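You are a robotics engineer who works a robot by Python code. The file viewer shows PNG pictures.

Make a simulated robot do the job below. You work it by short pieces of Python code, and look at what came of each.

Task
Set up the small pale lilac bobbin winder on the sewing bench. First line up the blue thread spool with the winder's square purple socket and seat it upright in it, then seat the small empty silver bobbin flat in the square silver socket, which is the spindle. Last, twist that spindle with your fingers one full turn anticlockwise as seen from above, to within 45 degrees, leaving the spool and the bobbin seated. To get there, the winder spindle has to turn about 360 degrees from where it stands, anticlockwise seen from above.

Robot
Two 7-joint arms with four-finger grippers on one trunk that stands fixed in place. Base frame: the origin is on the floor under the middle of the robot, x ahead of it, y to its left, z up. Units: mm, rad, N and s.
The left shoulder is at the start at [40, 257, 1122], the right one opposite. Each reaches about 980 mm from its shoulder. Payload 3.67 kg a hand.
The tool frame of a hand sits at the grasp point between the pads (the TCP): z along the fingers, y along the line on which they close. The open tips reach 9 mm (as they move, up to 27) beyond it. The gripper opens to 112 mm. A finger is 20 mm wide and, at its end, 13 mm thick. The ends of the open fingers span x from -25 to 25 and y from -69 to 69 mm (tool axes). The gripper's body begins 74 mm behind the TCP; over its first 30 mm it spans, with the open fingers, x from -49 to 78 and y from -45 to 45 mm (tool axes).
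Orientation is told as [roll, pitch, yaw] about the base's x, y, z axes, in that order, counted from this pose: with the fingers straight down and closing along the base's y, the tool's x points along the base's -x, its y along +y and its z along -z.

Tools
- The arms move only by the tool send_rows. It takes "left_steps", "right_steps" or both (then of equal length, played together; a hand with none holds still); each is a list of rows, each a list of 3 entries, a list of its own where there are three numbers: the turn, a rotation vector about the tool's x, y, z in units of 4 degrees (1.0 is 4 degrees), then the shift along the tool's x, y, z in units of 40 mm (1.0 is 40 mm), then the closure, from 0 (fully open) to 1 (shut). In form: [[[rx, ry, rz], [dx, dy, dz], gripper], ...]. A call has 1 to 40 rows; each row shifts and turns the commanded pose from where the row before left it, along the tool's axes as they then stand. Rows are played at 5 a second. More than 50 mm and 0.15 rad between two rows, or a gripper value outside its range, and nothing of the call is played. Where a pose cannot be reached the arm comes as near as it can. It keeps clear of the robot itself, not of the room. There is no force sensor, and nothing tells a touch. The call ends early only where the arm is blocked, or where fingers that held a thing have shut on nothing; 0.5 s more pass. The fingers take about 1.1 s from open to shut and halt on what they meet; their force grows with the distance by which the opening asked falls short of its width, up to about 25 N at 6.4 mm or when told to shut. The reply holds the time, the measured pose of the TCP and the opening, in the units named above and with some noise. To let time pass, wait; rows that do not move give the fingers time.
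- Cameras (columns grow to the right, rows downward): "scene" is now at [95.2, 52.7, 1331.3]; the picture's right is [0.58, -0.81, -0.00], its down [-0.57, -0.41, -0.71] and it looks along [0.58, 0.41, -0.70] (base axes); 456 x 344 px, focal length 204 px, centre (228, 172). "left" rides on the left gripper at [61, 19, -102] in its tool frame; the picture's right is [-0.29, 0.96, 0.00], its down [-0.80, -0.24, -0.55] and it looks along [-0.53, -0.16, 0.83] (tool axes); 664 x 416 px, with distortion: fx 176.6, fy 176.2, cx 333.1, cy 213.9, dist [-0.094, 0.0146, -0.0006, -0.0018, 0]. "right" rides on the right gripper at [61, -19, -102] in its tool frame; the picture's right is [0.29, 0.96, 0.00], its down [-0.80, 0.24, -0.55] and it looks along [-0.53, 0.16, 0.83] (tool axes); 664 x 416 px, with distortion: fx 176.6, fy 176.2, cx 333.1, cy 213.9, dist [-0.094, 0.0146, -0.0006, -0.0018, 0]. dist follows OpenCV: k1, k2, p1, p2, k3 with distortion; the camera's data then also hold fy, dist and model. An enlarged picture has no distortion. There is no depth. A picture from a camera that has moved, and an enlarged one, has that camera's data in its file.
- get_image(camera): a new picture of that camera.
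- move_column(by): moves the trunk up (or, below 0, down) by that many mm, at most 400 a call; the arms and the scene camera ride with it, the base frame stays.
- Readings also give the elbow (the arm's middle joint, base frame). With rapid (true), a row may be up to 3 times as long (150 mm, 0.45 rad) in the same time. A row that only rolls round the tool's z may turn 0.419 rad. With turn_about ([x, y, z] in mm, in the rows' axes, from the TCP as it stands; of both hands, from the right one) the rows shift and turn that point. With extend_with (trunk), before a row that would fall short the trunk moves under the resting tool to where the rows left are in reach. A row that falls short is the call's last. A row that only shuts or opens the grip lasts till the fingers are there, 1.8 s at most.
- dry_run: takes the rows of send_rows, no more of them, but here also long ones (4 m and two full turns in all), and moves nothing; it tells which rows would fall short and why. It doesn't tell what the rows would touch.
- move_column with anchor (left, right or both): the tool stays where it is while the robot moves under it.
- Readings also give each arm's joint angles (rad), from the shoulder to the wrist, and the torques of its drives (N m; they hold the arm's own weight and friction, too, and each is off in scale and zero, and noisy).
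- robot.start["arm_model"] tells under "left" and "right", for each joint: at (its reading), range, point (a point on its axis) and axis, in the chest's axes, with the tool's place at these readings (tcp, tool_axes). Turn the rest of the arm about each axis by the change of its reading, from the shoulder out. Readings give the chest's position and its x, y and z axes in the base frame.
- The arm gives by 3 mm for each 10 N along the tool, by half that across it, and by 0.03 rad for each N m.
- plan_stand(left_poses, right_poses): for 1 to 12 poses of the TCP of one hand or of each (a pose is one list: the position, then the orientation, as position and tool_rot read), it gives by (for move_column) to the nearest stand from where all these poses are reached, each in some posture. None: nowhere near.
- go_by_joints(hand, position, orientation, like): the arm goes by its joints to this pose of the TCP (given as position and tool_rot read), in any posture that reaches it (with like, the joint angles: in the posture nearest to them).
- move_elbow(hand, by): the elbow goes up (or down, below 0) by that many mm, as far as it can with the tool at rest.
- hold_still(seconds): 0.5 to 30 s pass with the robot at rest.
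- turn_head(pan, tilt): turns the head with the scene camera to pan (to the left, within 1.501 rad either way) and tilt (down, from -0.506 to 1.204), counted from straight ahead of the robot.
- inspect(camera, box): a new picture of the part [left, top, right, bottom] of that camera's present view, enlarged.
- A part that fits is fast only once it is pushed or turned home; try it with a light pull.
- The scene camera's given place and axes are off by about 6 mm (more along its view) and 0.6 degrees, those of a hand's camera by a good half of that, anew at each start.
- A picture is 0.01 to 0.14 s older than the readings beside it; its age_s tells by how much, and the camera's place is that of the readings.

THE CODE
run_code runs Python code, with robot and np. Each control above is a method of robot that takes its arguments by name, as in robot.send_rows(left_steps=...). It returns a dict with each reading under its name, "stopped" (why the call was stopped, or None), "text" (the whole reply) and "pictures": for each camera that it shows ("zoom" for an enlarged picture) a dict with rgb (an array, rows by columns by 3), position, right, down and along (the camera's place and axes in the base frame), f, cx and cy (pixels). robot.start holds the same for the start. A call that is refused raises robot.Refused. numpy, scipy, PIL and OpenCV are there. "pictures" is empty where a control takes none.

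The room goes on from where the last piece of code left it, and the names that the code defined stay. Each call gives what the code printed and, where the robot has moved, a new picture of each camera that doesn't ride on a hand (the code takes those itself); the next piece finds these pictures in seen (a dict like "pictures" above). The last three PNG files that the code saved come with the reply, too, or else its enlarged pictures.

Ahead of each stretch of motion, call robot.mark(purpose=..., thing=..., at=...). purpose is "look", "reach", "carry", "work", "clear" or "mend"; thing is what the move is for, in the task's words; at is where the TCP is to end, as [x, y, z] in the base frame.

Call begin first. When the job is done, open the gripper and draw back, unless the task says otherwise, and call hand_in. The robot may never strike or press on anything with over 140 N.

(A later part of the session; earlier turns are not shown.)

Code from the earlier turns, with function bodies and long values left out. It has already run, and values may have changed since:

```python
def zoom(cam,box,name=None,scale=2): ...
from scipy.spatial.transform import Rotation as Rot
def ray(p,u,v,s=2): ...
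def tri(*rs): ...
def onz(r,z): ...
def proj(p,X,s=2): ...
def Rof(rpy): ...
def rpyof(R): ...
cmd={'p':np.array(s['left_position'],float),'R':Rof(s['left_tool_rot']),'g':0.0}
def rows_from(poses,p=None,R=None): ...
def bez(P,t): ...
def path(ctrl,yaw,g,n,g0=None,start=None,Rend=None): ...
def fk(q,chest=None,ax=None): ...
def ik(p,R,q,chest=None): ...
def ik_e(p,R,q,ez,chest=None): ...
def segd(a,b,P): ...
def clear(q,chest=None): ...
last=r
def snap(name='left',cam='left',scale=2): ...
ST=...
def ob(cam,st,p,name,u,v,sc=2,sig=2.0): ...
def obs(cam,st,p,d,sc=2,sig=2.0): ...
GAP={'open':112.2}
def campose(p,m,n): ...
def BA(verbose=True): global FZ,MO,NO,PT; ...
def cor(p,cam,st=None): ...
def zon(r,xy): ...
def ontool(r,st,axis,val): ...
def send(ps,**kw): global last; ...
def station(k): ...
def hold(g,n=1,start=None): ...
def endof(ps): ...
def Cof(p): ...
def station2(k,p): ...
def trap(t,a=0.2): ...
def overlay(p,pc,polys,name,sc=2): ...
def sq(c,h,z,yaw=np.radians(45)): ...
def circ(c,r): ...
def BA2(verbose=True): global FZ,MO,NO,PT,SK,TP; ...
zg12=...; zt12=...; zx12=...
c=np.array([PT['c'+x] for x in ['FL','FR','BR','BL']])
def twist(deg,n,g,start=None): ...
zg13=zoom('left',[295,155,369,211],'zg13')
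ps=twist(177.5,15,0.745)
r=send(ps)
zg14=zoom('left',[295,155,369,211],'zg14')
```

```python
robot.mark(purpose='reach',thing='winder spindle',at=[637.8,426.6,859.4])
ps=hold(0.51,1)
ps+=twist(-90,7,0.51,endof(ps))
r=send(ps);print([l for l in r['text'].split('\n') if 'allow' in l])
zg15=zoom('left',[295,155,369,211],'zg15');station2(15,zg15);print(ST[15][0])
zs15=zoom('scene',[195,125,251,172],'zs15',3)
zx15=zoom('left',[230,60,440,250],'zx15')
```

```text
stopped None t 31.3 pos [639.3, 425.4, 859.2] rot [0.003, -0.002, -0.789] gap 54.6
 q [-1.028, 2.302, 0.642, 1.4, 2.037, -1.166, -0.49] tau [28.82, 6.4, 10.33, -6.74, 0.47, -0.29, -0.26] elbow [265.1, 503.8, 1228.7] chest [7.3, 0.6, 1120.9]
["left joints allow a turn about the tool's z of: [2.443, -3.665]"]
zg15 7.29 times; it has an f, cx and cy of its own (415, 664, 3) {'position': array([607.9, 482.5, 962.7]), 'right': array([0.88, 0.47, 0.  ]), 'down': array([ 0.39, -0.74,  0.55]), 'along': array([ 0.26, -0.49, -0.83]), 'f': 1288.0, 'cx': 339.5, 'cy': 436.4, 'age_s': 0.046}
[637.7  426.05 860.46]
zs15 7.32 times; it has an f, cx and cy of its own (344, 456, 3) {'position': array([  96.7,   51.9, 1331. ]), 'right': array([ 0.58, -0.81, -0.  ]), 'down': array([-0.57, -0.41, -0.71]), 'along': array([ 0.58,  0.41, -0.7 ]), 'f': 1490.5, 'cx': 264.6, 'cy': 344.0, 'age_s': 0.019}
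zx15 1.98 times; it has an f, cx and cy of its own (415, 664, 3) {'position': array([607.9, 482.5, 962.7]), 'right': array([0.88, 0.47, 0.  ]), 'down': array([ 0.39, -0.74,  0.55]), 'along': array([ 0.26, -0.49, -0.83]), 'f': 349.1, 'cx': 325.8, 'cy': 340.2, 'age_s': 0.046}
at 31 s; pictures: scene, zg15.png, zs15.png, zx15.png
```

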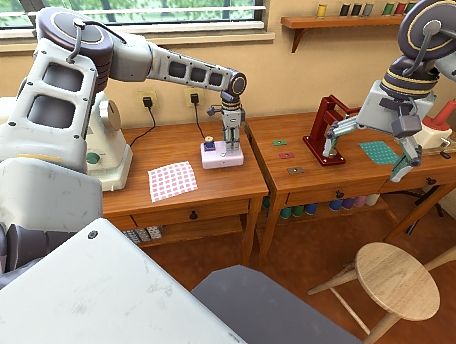

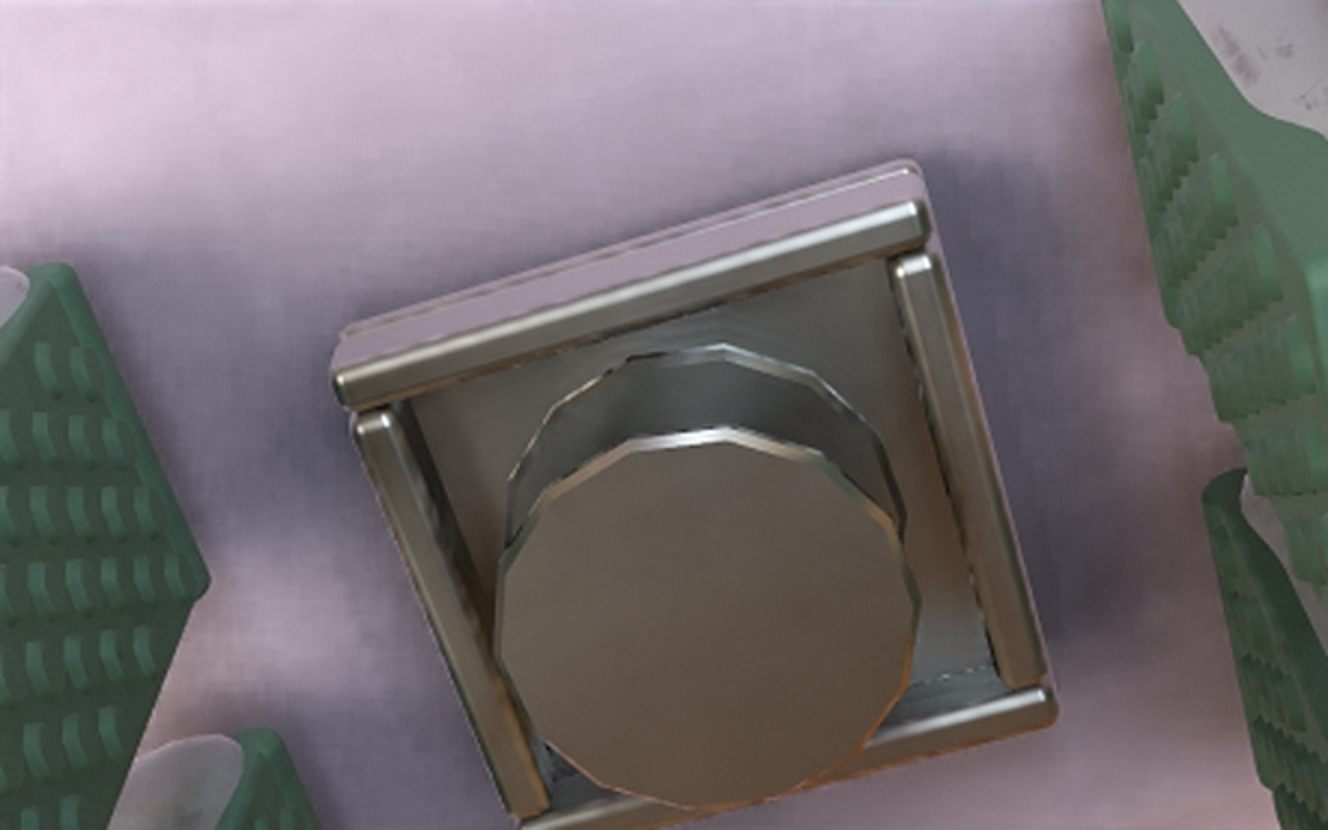

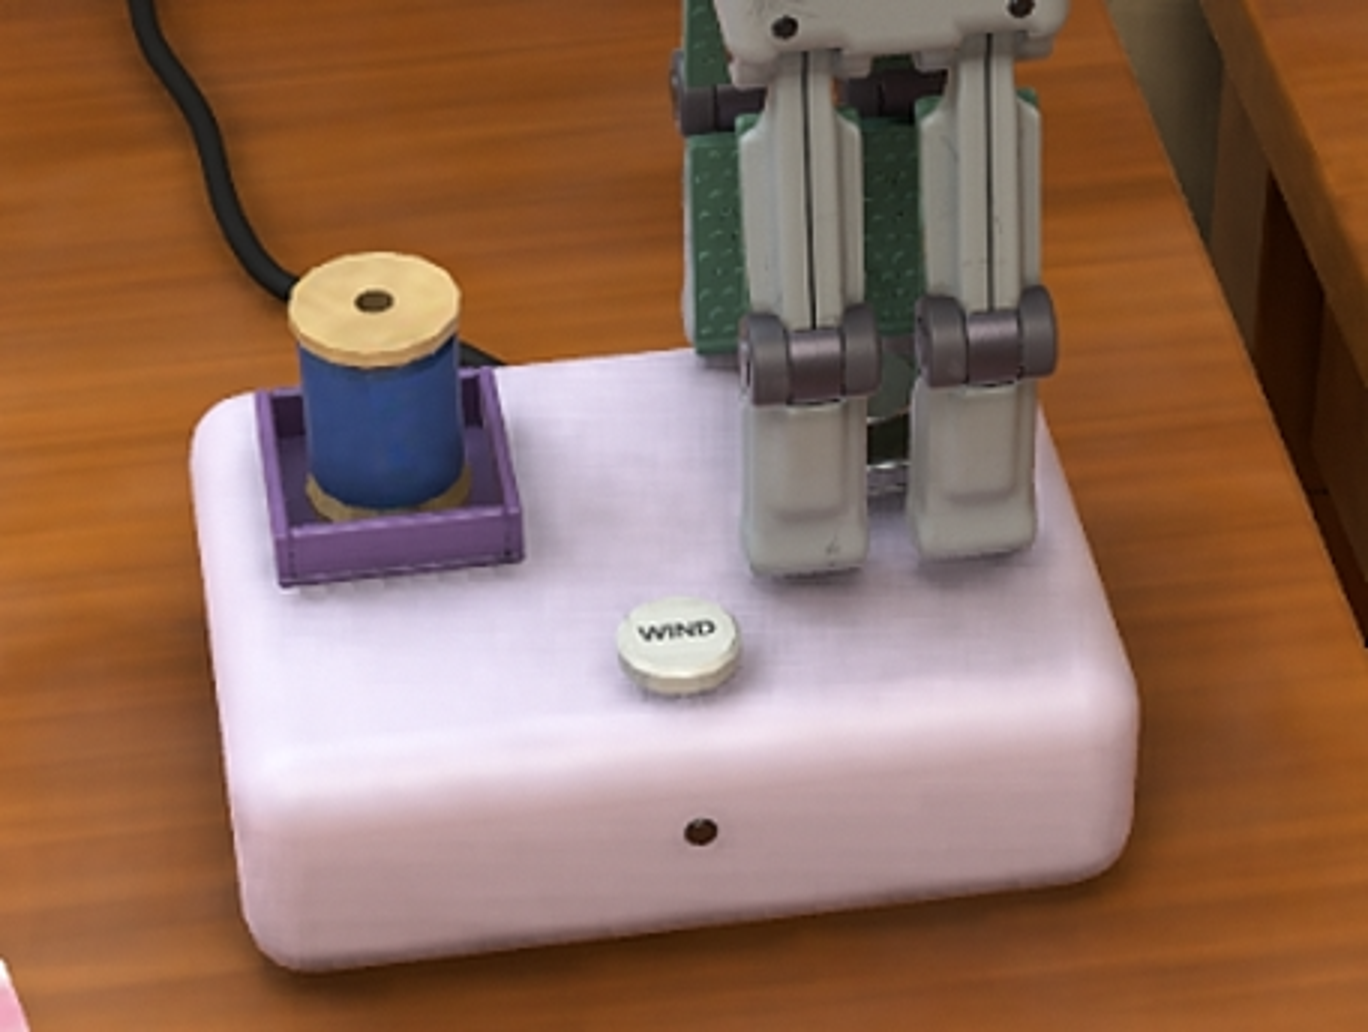

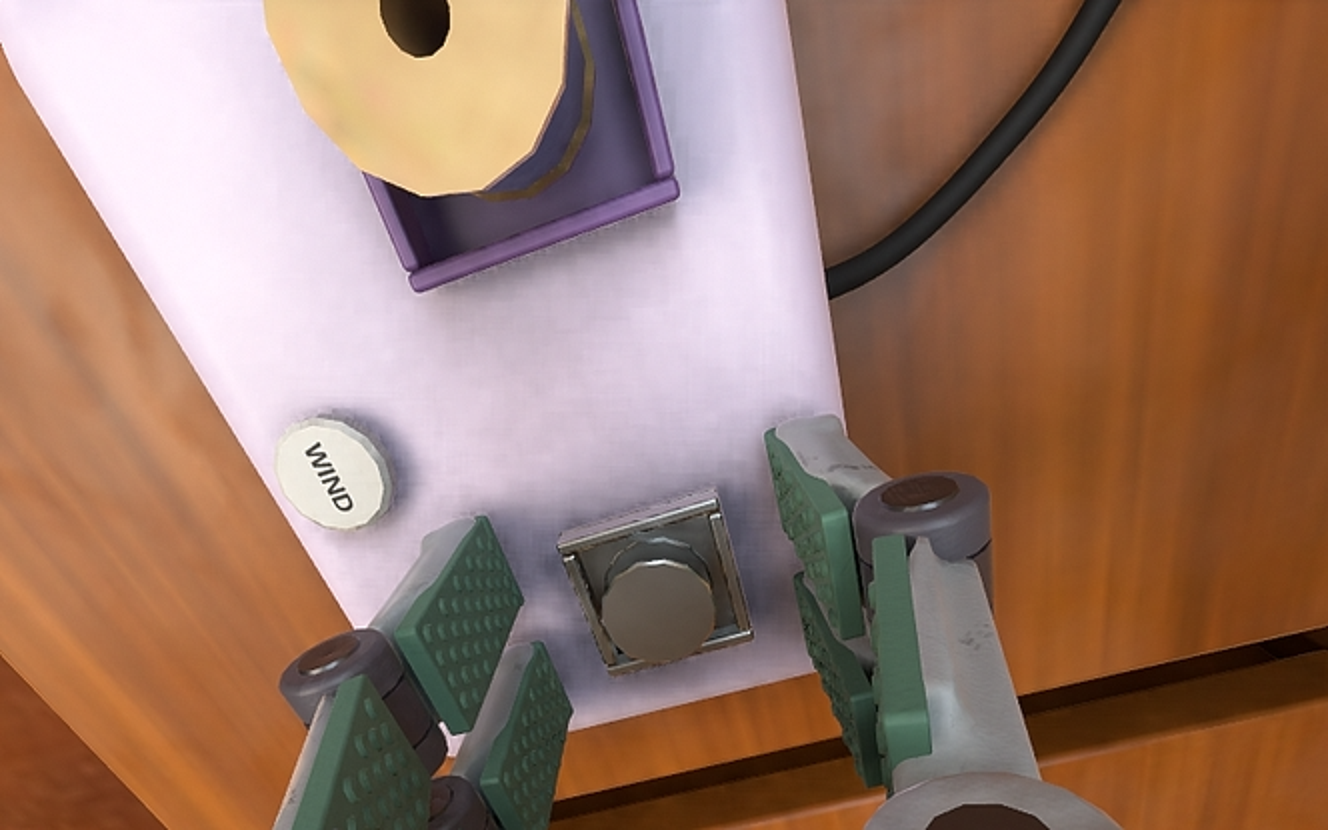

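```python
d=robot.dry_run(left_steps=rows_from(twist(180,15,0.745)));print(d['text'])
r=send(hold(0.745))
zg16=zoom('left',[295,155,369,211],'zg16')
if 'every row' in d['text'] and 31<r['left_finger_gap']<35:
    robot.mark(purpose='work',thing='winder spindle',at=[637.8,426.6,859.4])
    r=send(twist(180,15,0.745))
    zg17=zoom('left',[295,155,369,211],'zg17');station2(17,zg17);print(ST[17][0])
    zs17=zoom('scene',[195,125,251,172],'zs17',3)
```

```text
every row is in reach
stopped None t 32.0 pos [639.8, 425.8, 859.1] rot [0.001, -0.002, -0.789] gap 33.2
 q [-1.03, 2.304, 0.644, 1.396, 2.039, -1.168, -0.494] tau [29.67, 6.05, 10.08, -5.52, 0.79, -0.35, -0.31] elbow [265.1, 503.8, 1228.7] chest [7.5, 0.7, 1120.9]
zg16 7.29 times; it has an f, cx and cy of its own (415, 664, 3) {'position': array([608.4, 482.1, 961.9]), 'right': array([0.88, 0.47, 0.  ]), 'down': array([ 0.39, -0.73,  0.55]), 'along': array([ 0.26, -0.49, -0.83]), 'f': 1288.0, 'cx': 339.5, 'cy': 436.4, 'age_s': 0.028}
stopped None t 35.4 pos [639.7, 425.2, 859.1] rot [0.003, -0.003, 2.359] gap 33.2
 q [-0.939, 2.423, 0.435, 1.389, 2.232, -1.073, 2.58] tau [32.01, 6.27, 8.23, -9.47, 0.04, 0.26, -0.16] elbow [277.3, 477.7, 1258.7] chest [6.9, 0.5, 1120.9]
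zg17 7.29 times; it has an f, cx and cy of its own (415, 664, 3) {'position': array([669.7, 370. , 963.3]), 'right': array([-0.88, -0.47,  0.01]), 'down': array([-0.39,  0.73,  0.55]), 'along': array([-0.27,  0.49, -0.83]), 'f': 1288.0, 'cx': 339.5, 'cy': 436.4, 'age_s': 0.052}
[639.39 426.24 861.1 ]
zs17 7.32 times; it has an f, cx and cy of its own (344, 456, 3) {'position': array([  96.3,   51.9, 1331.1]), 'right': array([ 0.58, -0.81, -0.  ]), 'down': array([-0.57, -0.41, -0.71]), 'along': array([ 0.58,  0.41, -0.7 ]), 'f': 1490.5, 'cx': 264.6, 'cy': 344.0, 'age_s': 0.025}
at 35 s; pictures: scene, zg16.png, zg17.png, zs17.png
```

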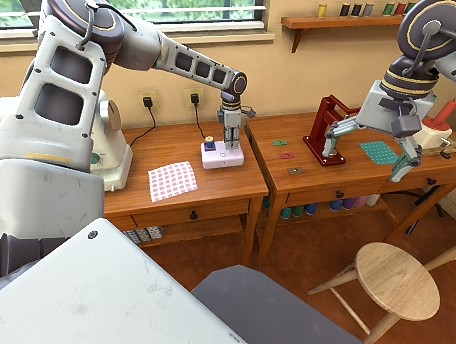

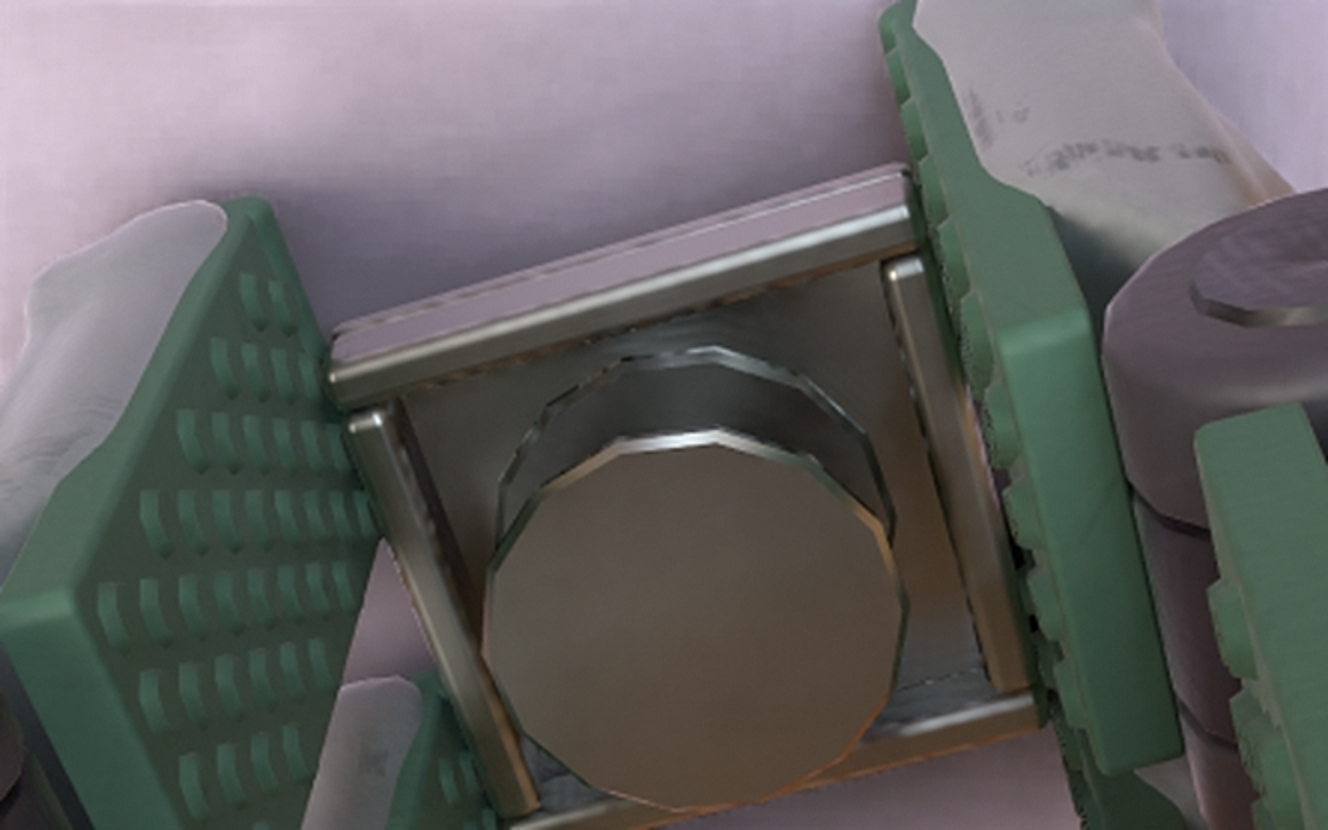

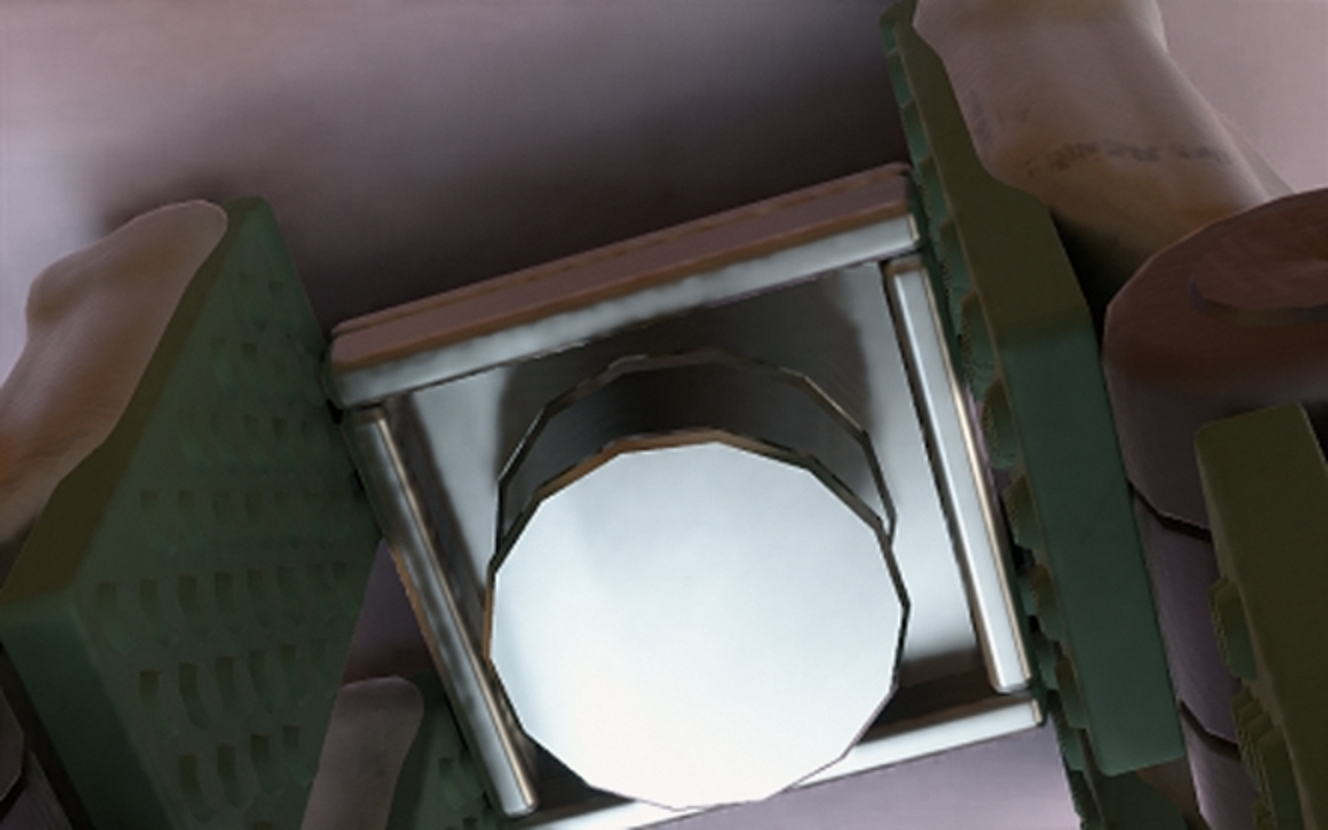

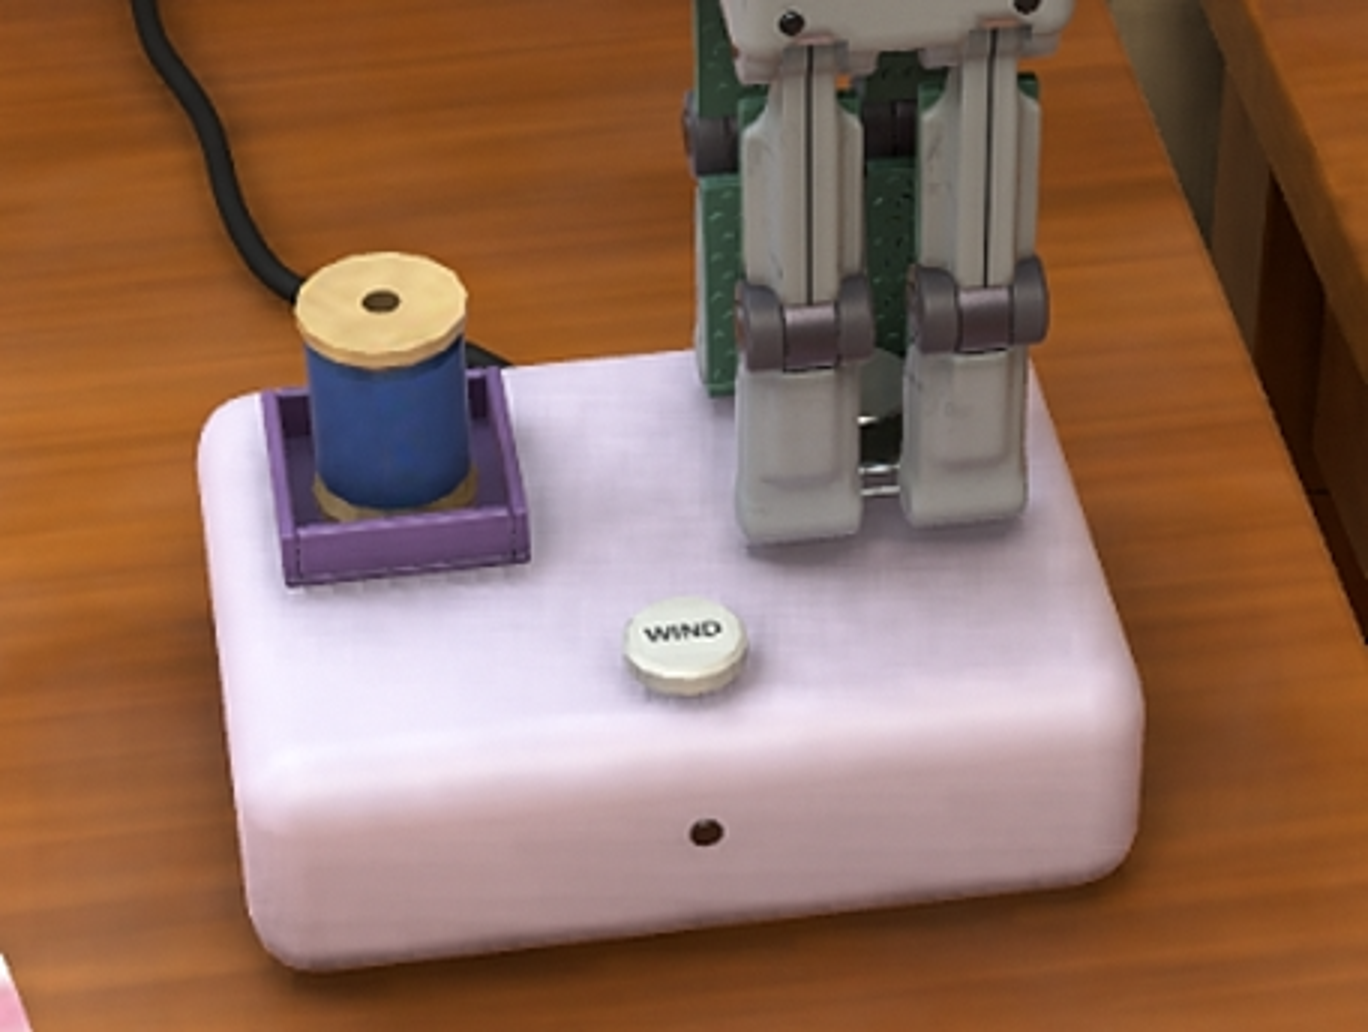

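```python
robot.mark(purpose='clear',thing='winder spindle',at=[605,415,1010])
ps=hold(0.56)
up=path([[637.8,426.6,960],[605,415,1010]],np.radians(135),0.56,9,start=endof(ps))
up=[(p_,R_,float(np.interp(p_[2],[890,1000],[0.56,0.0]))) for p_,R_,_ in up]
d=robot.dry_run(left_steps=rows_from(ps+up));print(d['text'])
if 'every row' in d['text']:
    r=send(ps+up)
    zs18=zoom('scene',[195,125,251,172],'zs18',3)
    zl18=zoom('left',[285,125,385,225],'zl18')
```

```text
every row is in reach
stopped None t 38.0 pos [606.7, 413.9, 1010.3] rot [-0.004, -0.003, 2.357] gap 112.1
 q [-0.616, 2.374, 0.428, 1.508, 2.239, -1.309, 2.627] tau [26.34, 8.79, 9.13, -7.96, 0.53, -0.22, -0.21] elbow [215.0, 488.9, 1317.2] chest [7.1, 0.5, 1120.9]
zs18 7.32 times; it has an f, cx and cy of its own (344, 456, 3) {'position': array([  96.4,   51.8, 1331.1]), 'right': array([ 0.58, -0.81, -0.  ]), 'down': array([-0.57, -0.41, -0.71]), 'along': array([ 0.58,  0.41, -0.7 ]), 'f': 1490.5, 'cx': 264.6, 'cy': 344.0, 'age_s': 0.019}
zl18 4.01 times; it has an f, cx and cy of its own (415, 664, 3) {'position': array([ 636.8,  358.8, 1112.8]), 'right': array([-0.88, -0.48, -0.  ]), 'down': array([-0.4 ,  0.73,  0.56]), 'along': array([-0.26,  0.49, -0.83]), 'f': 708.9, 'cx': 323.0, 'cy': 369.6, 'age_s': 0.046}
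at 38 s; pictures: scene, zs18.png, zl18.png
```

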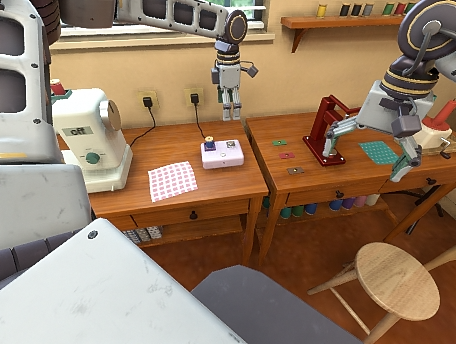

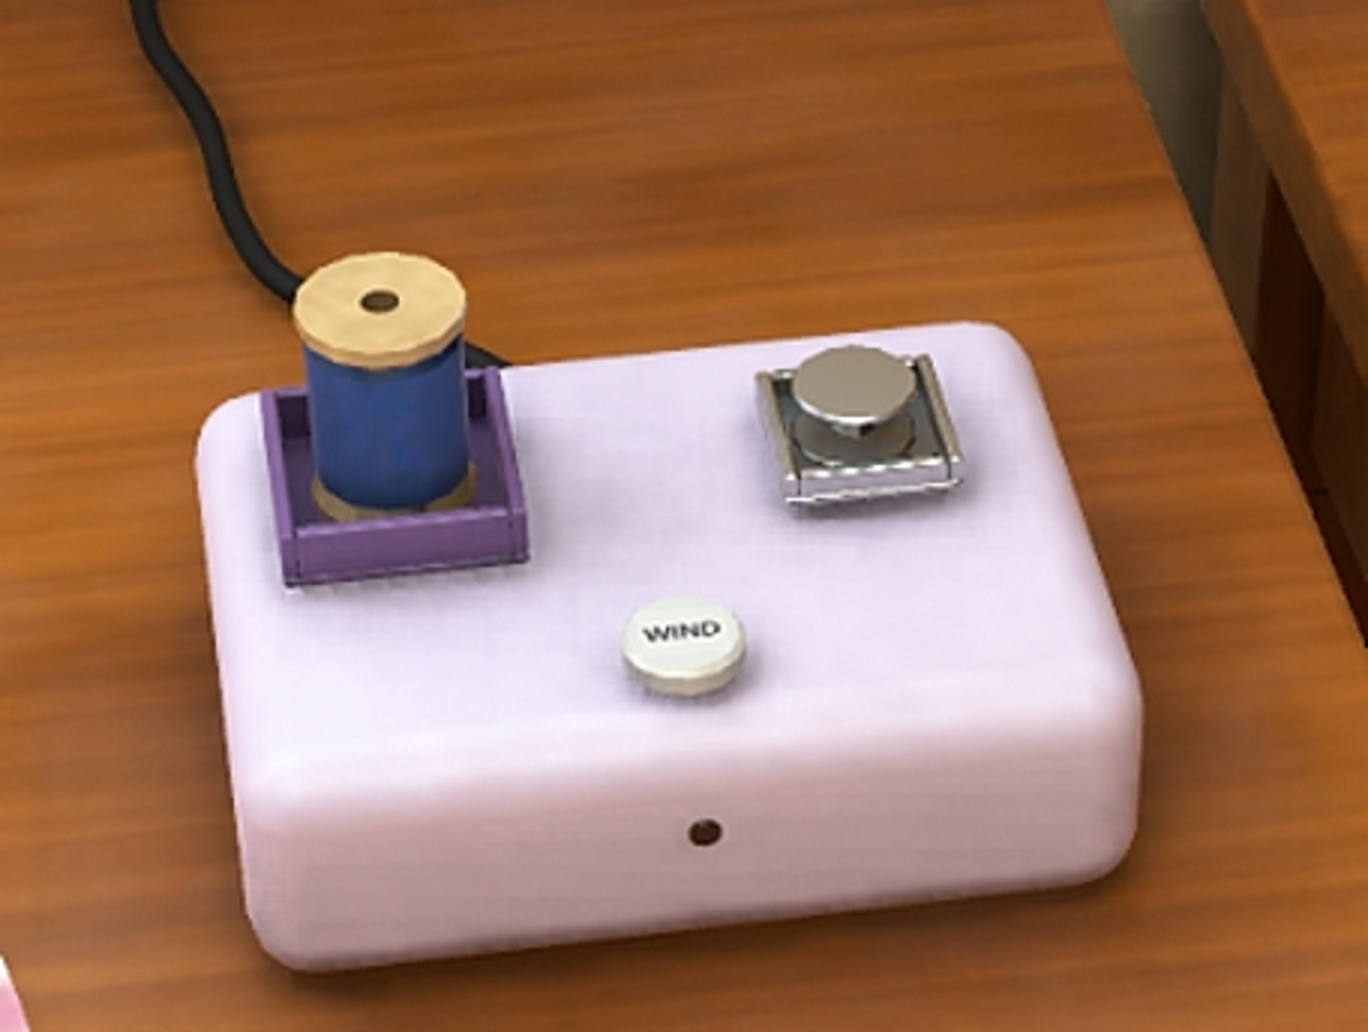

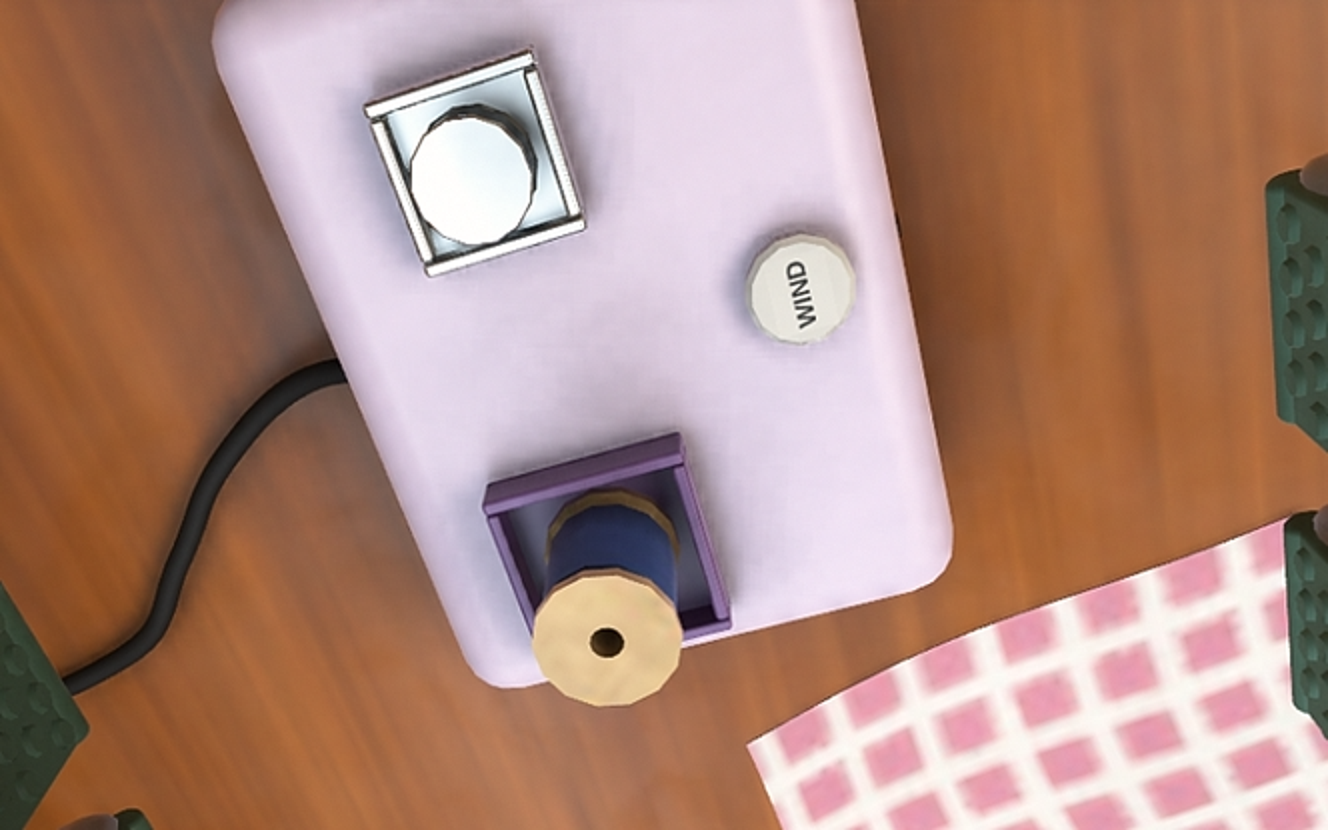

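Request:
hand_in()

```text
Handed in.
```

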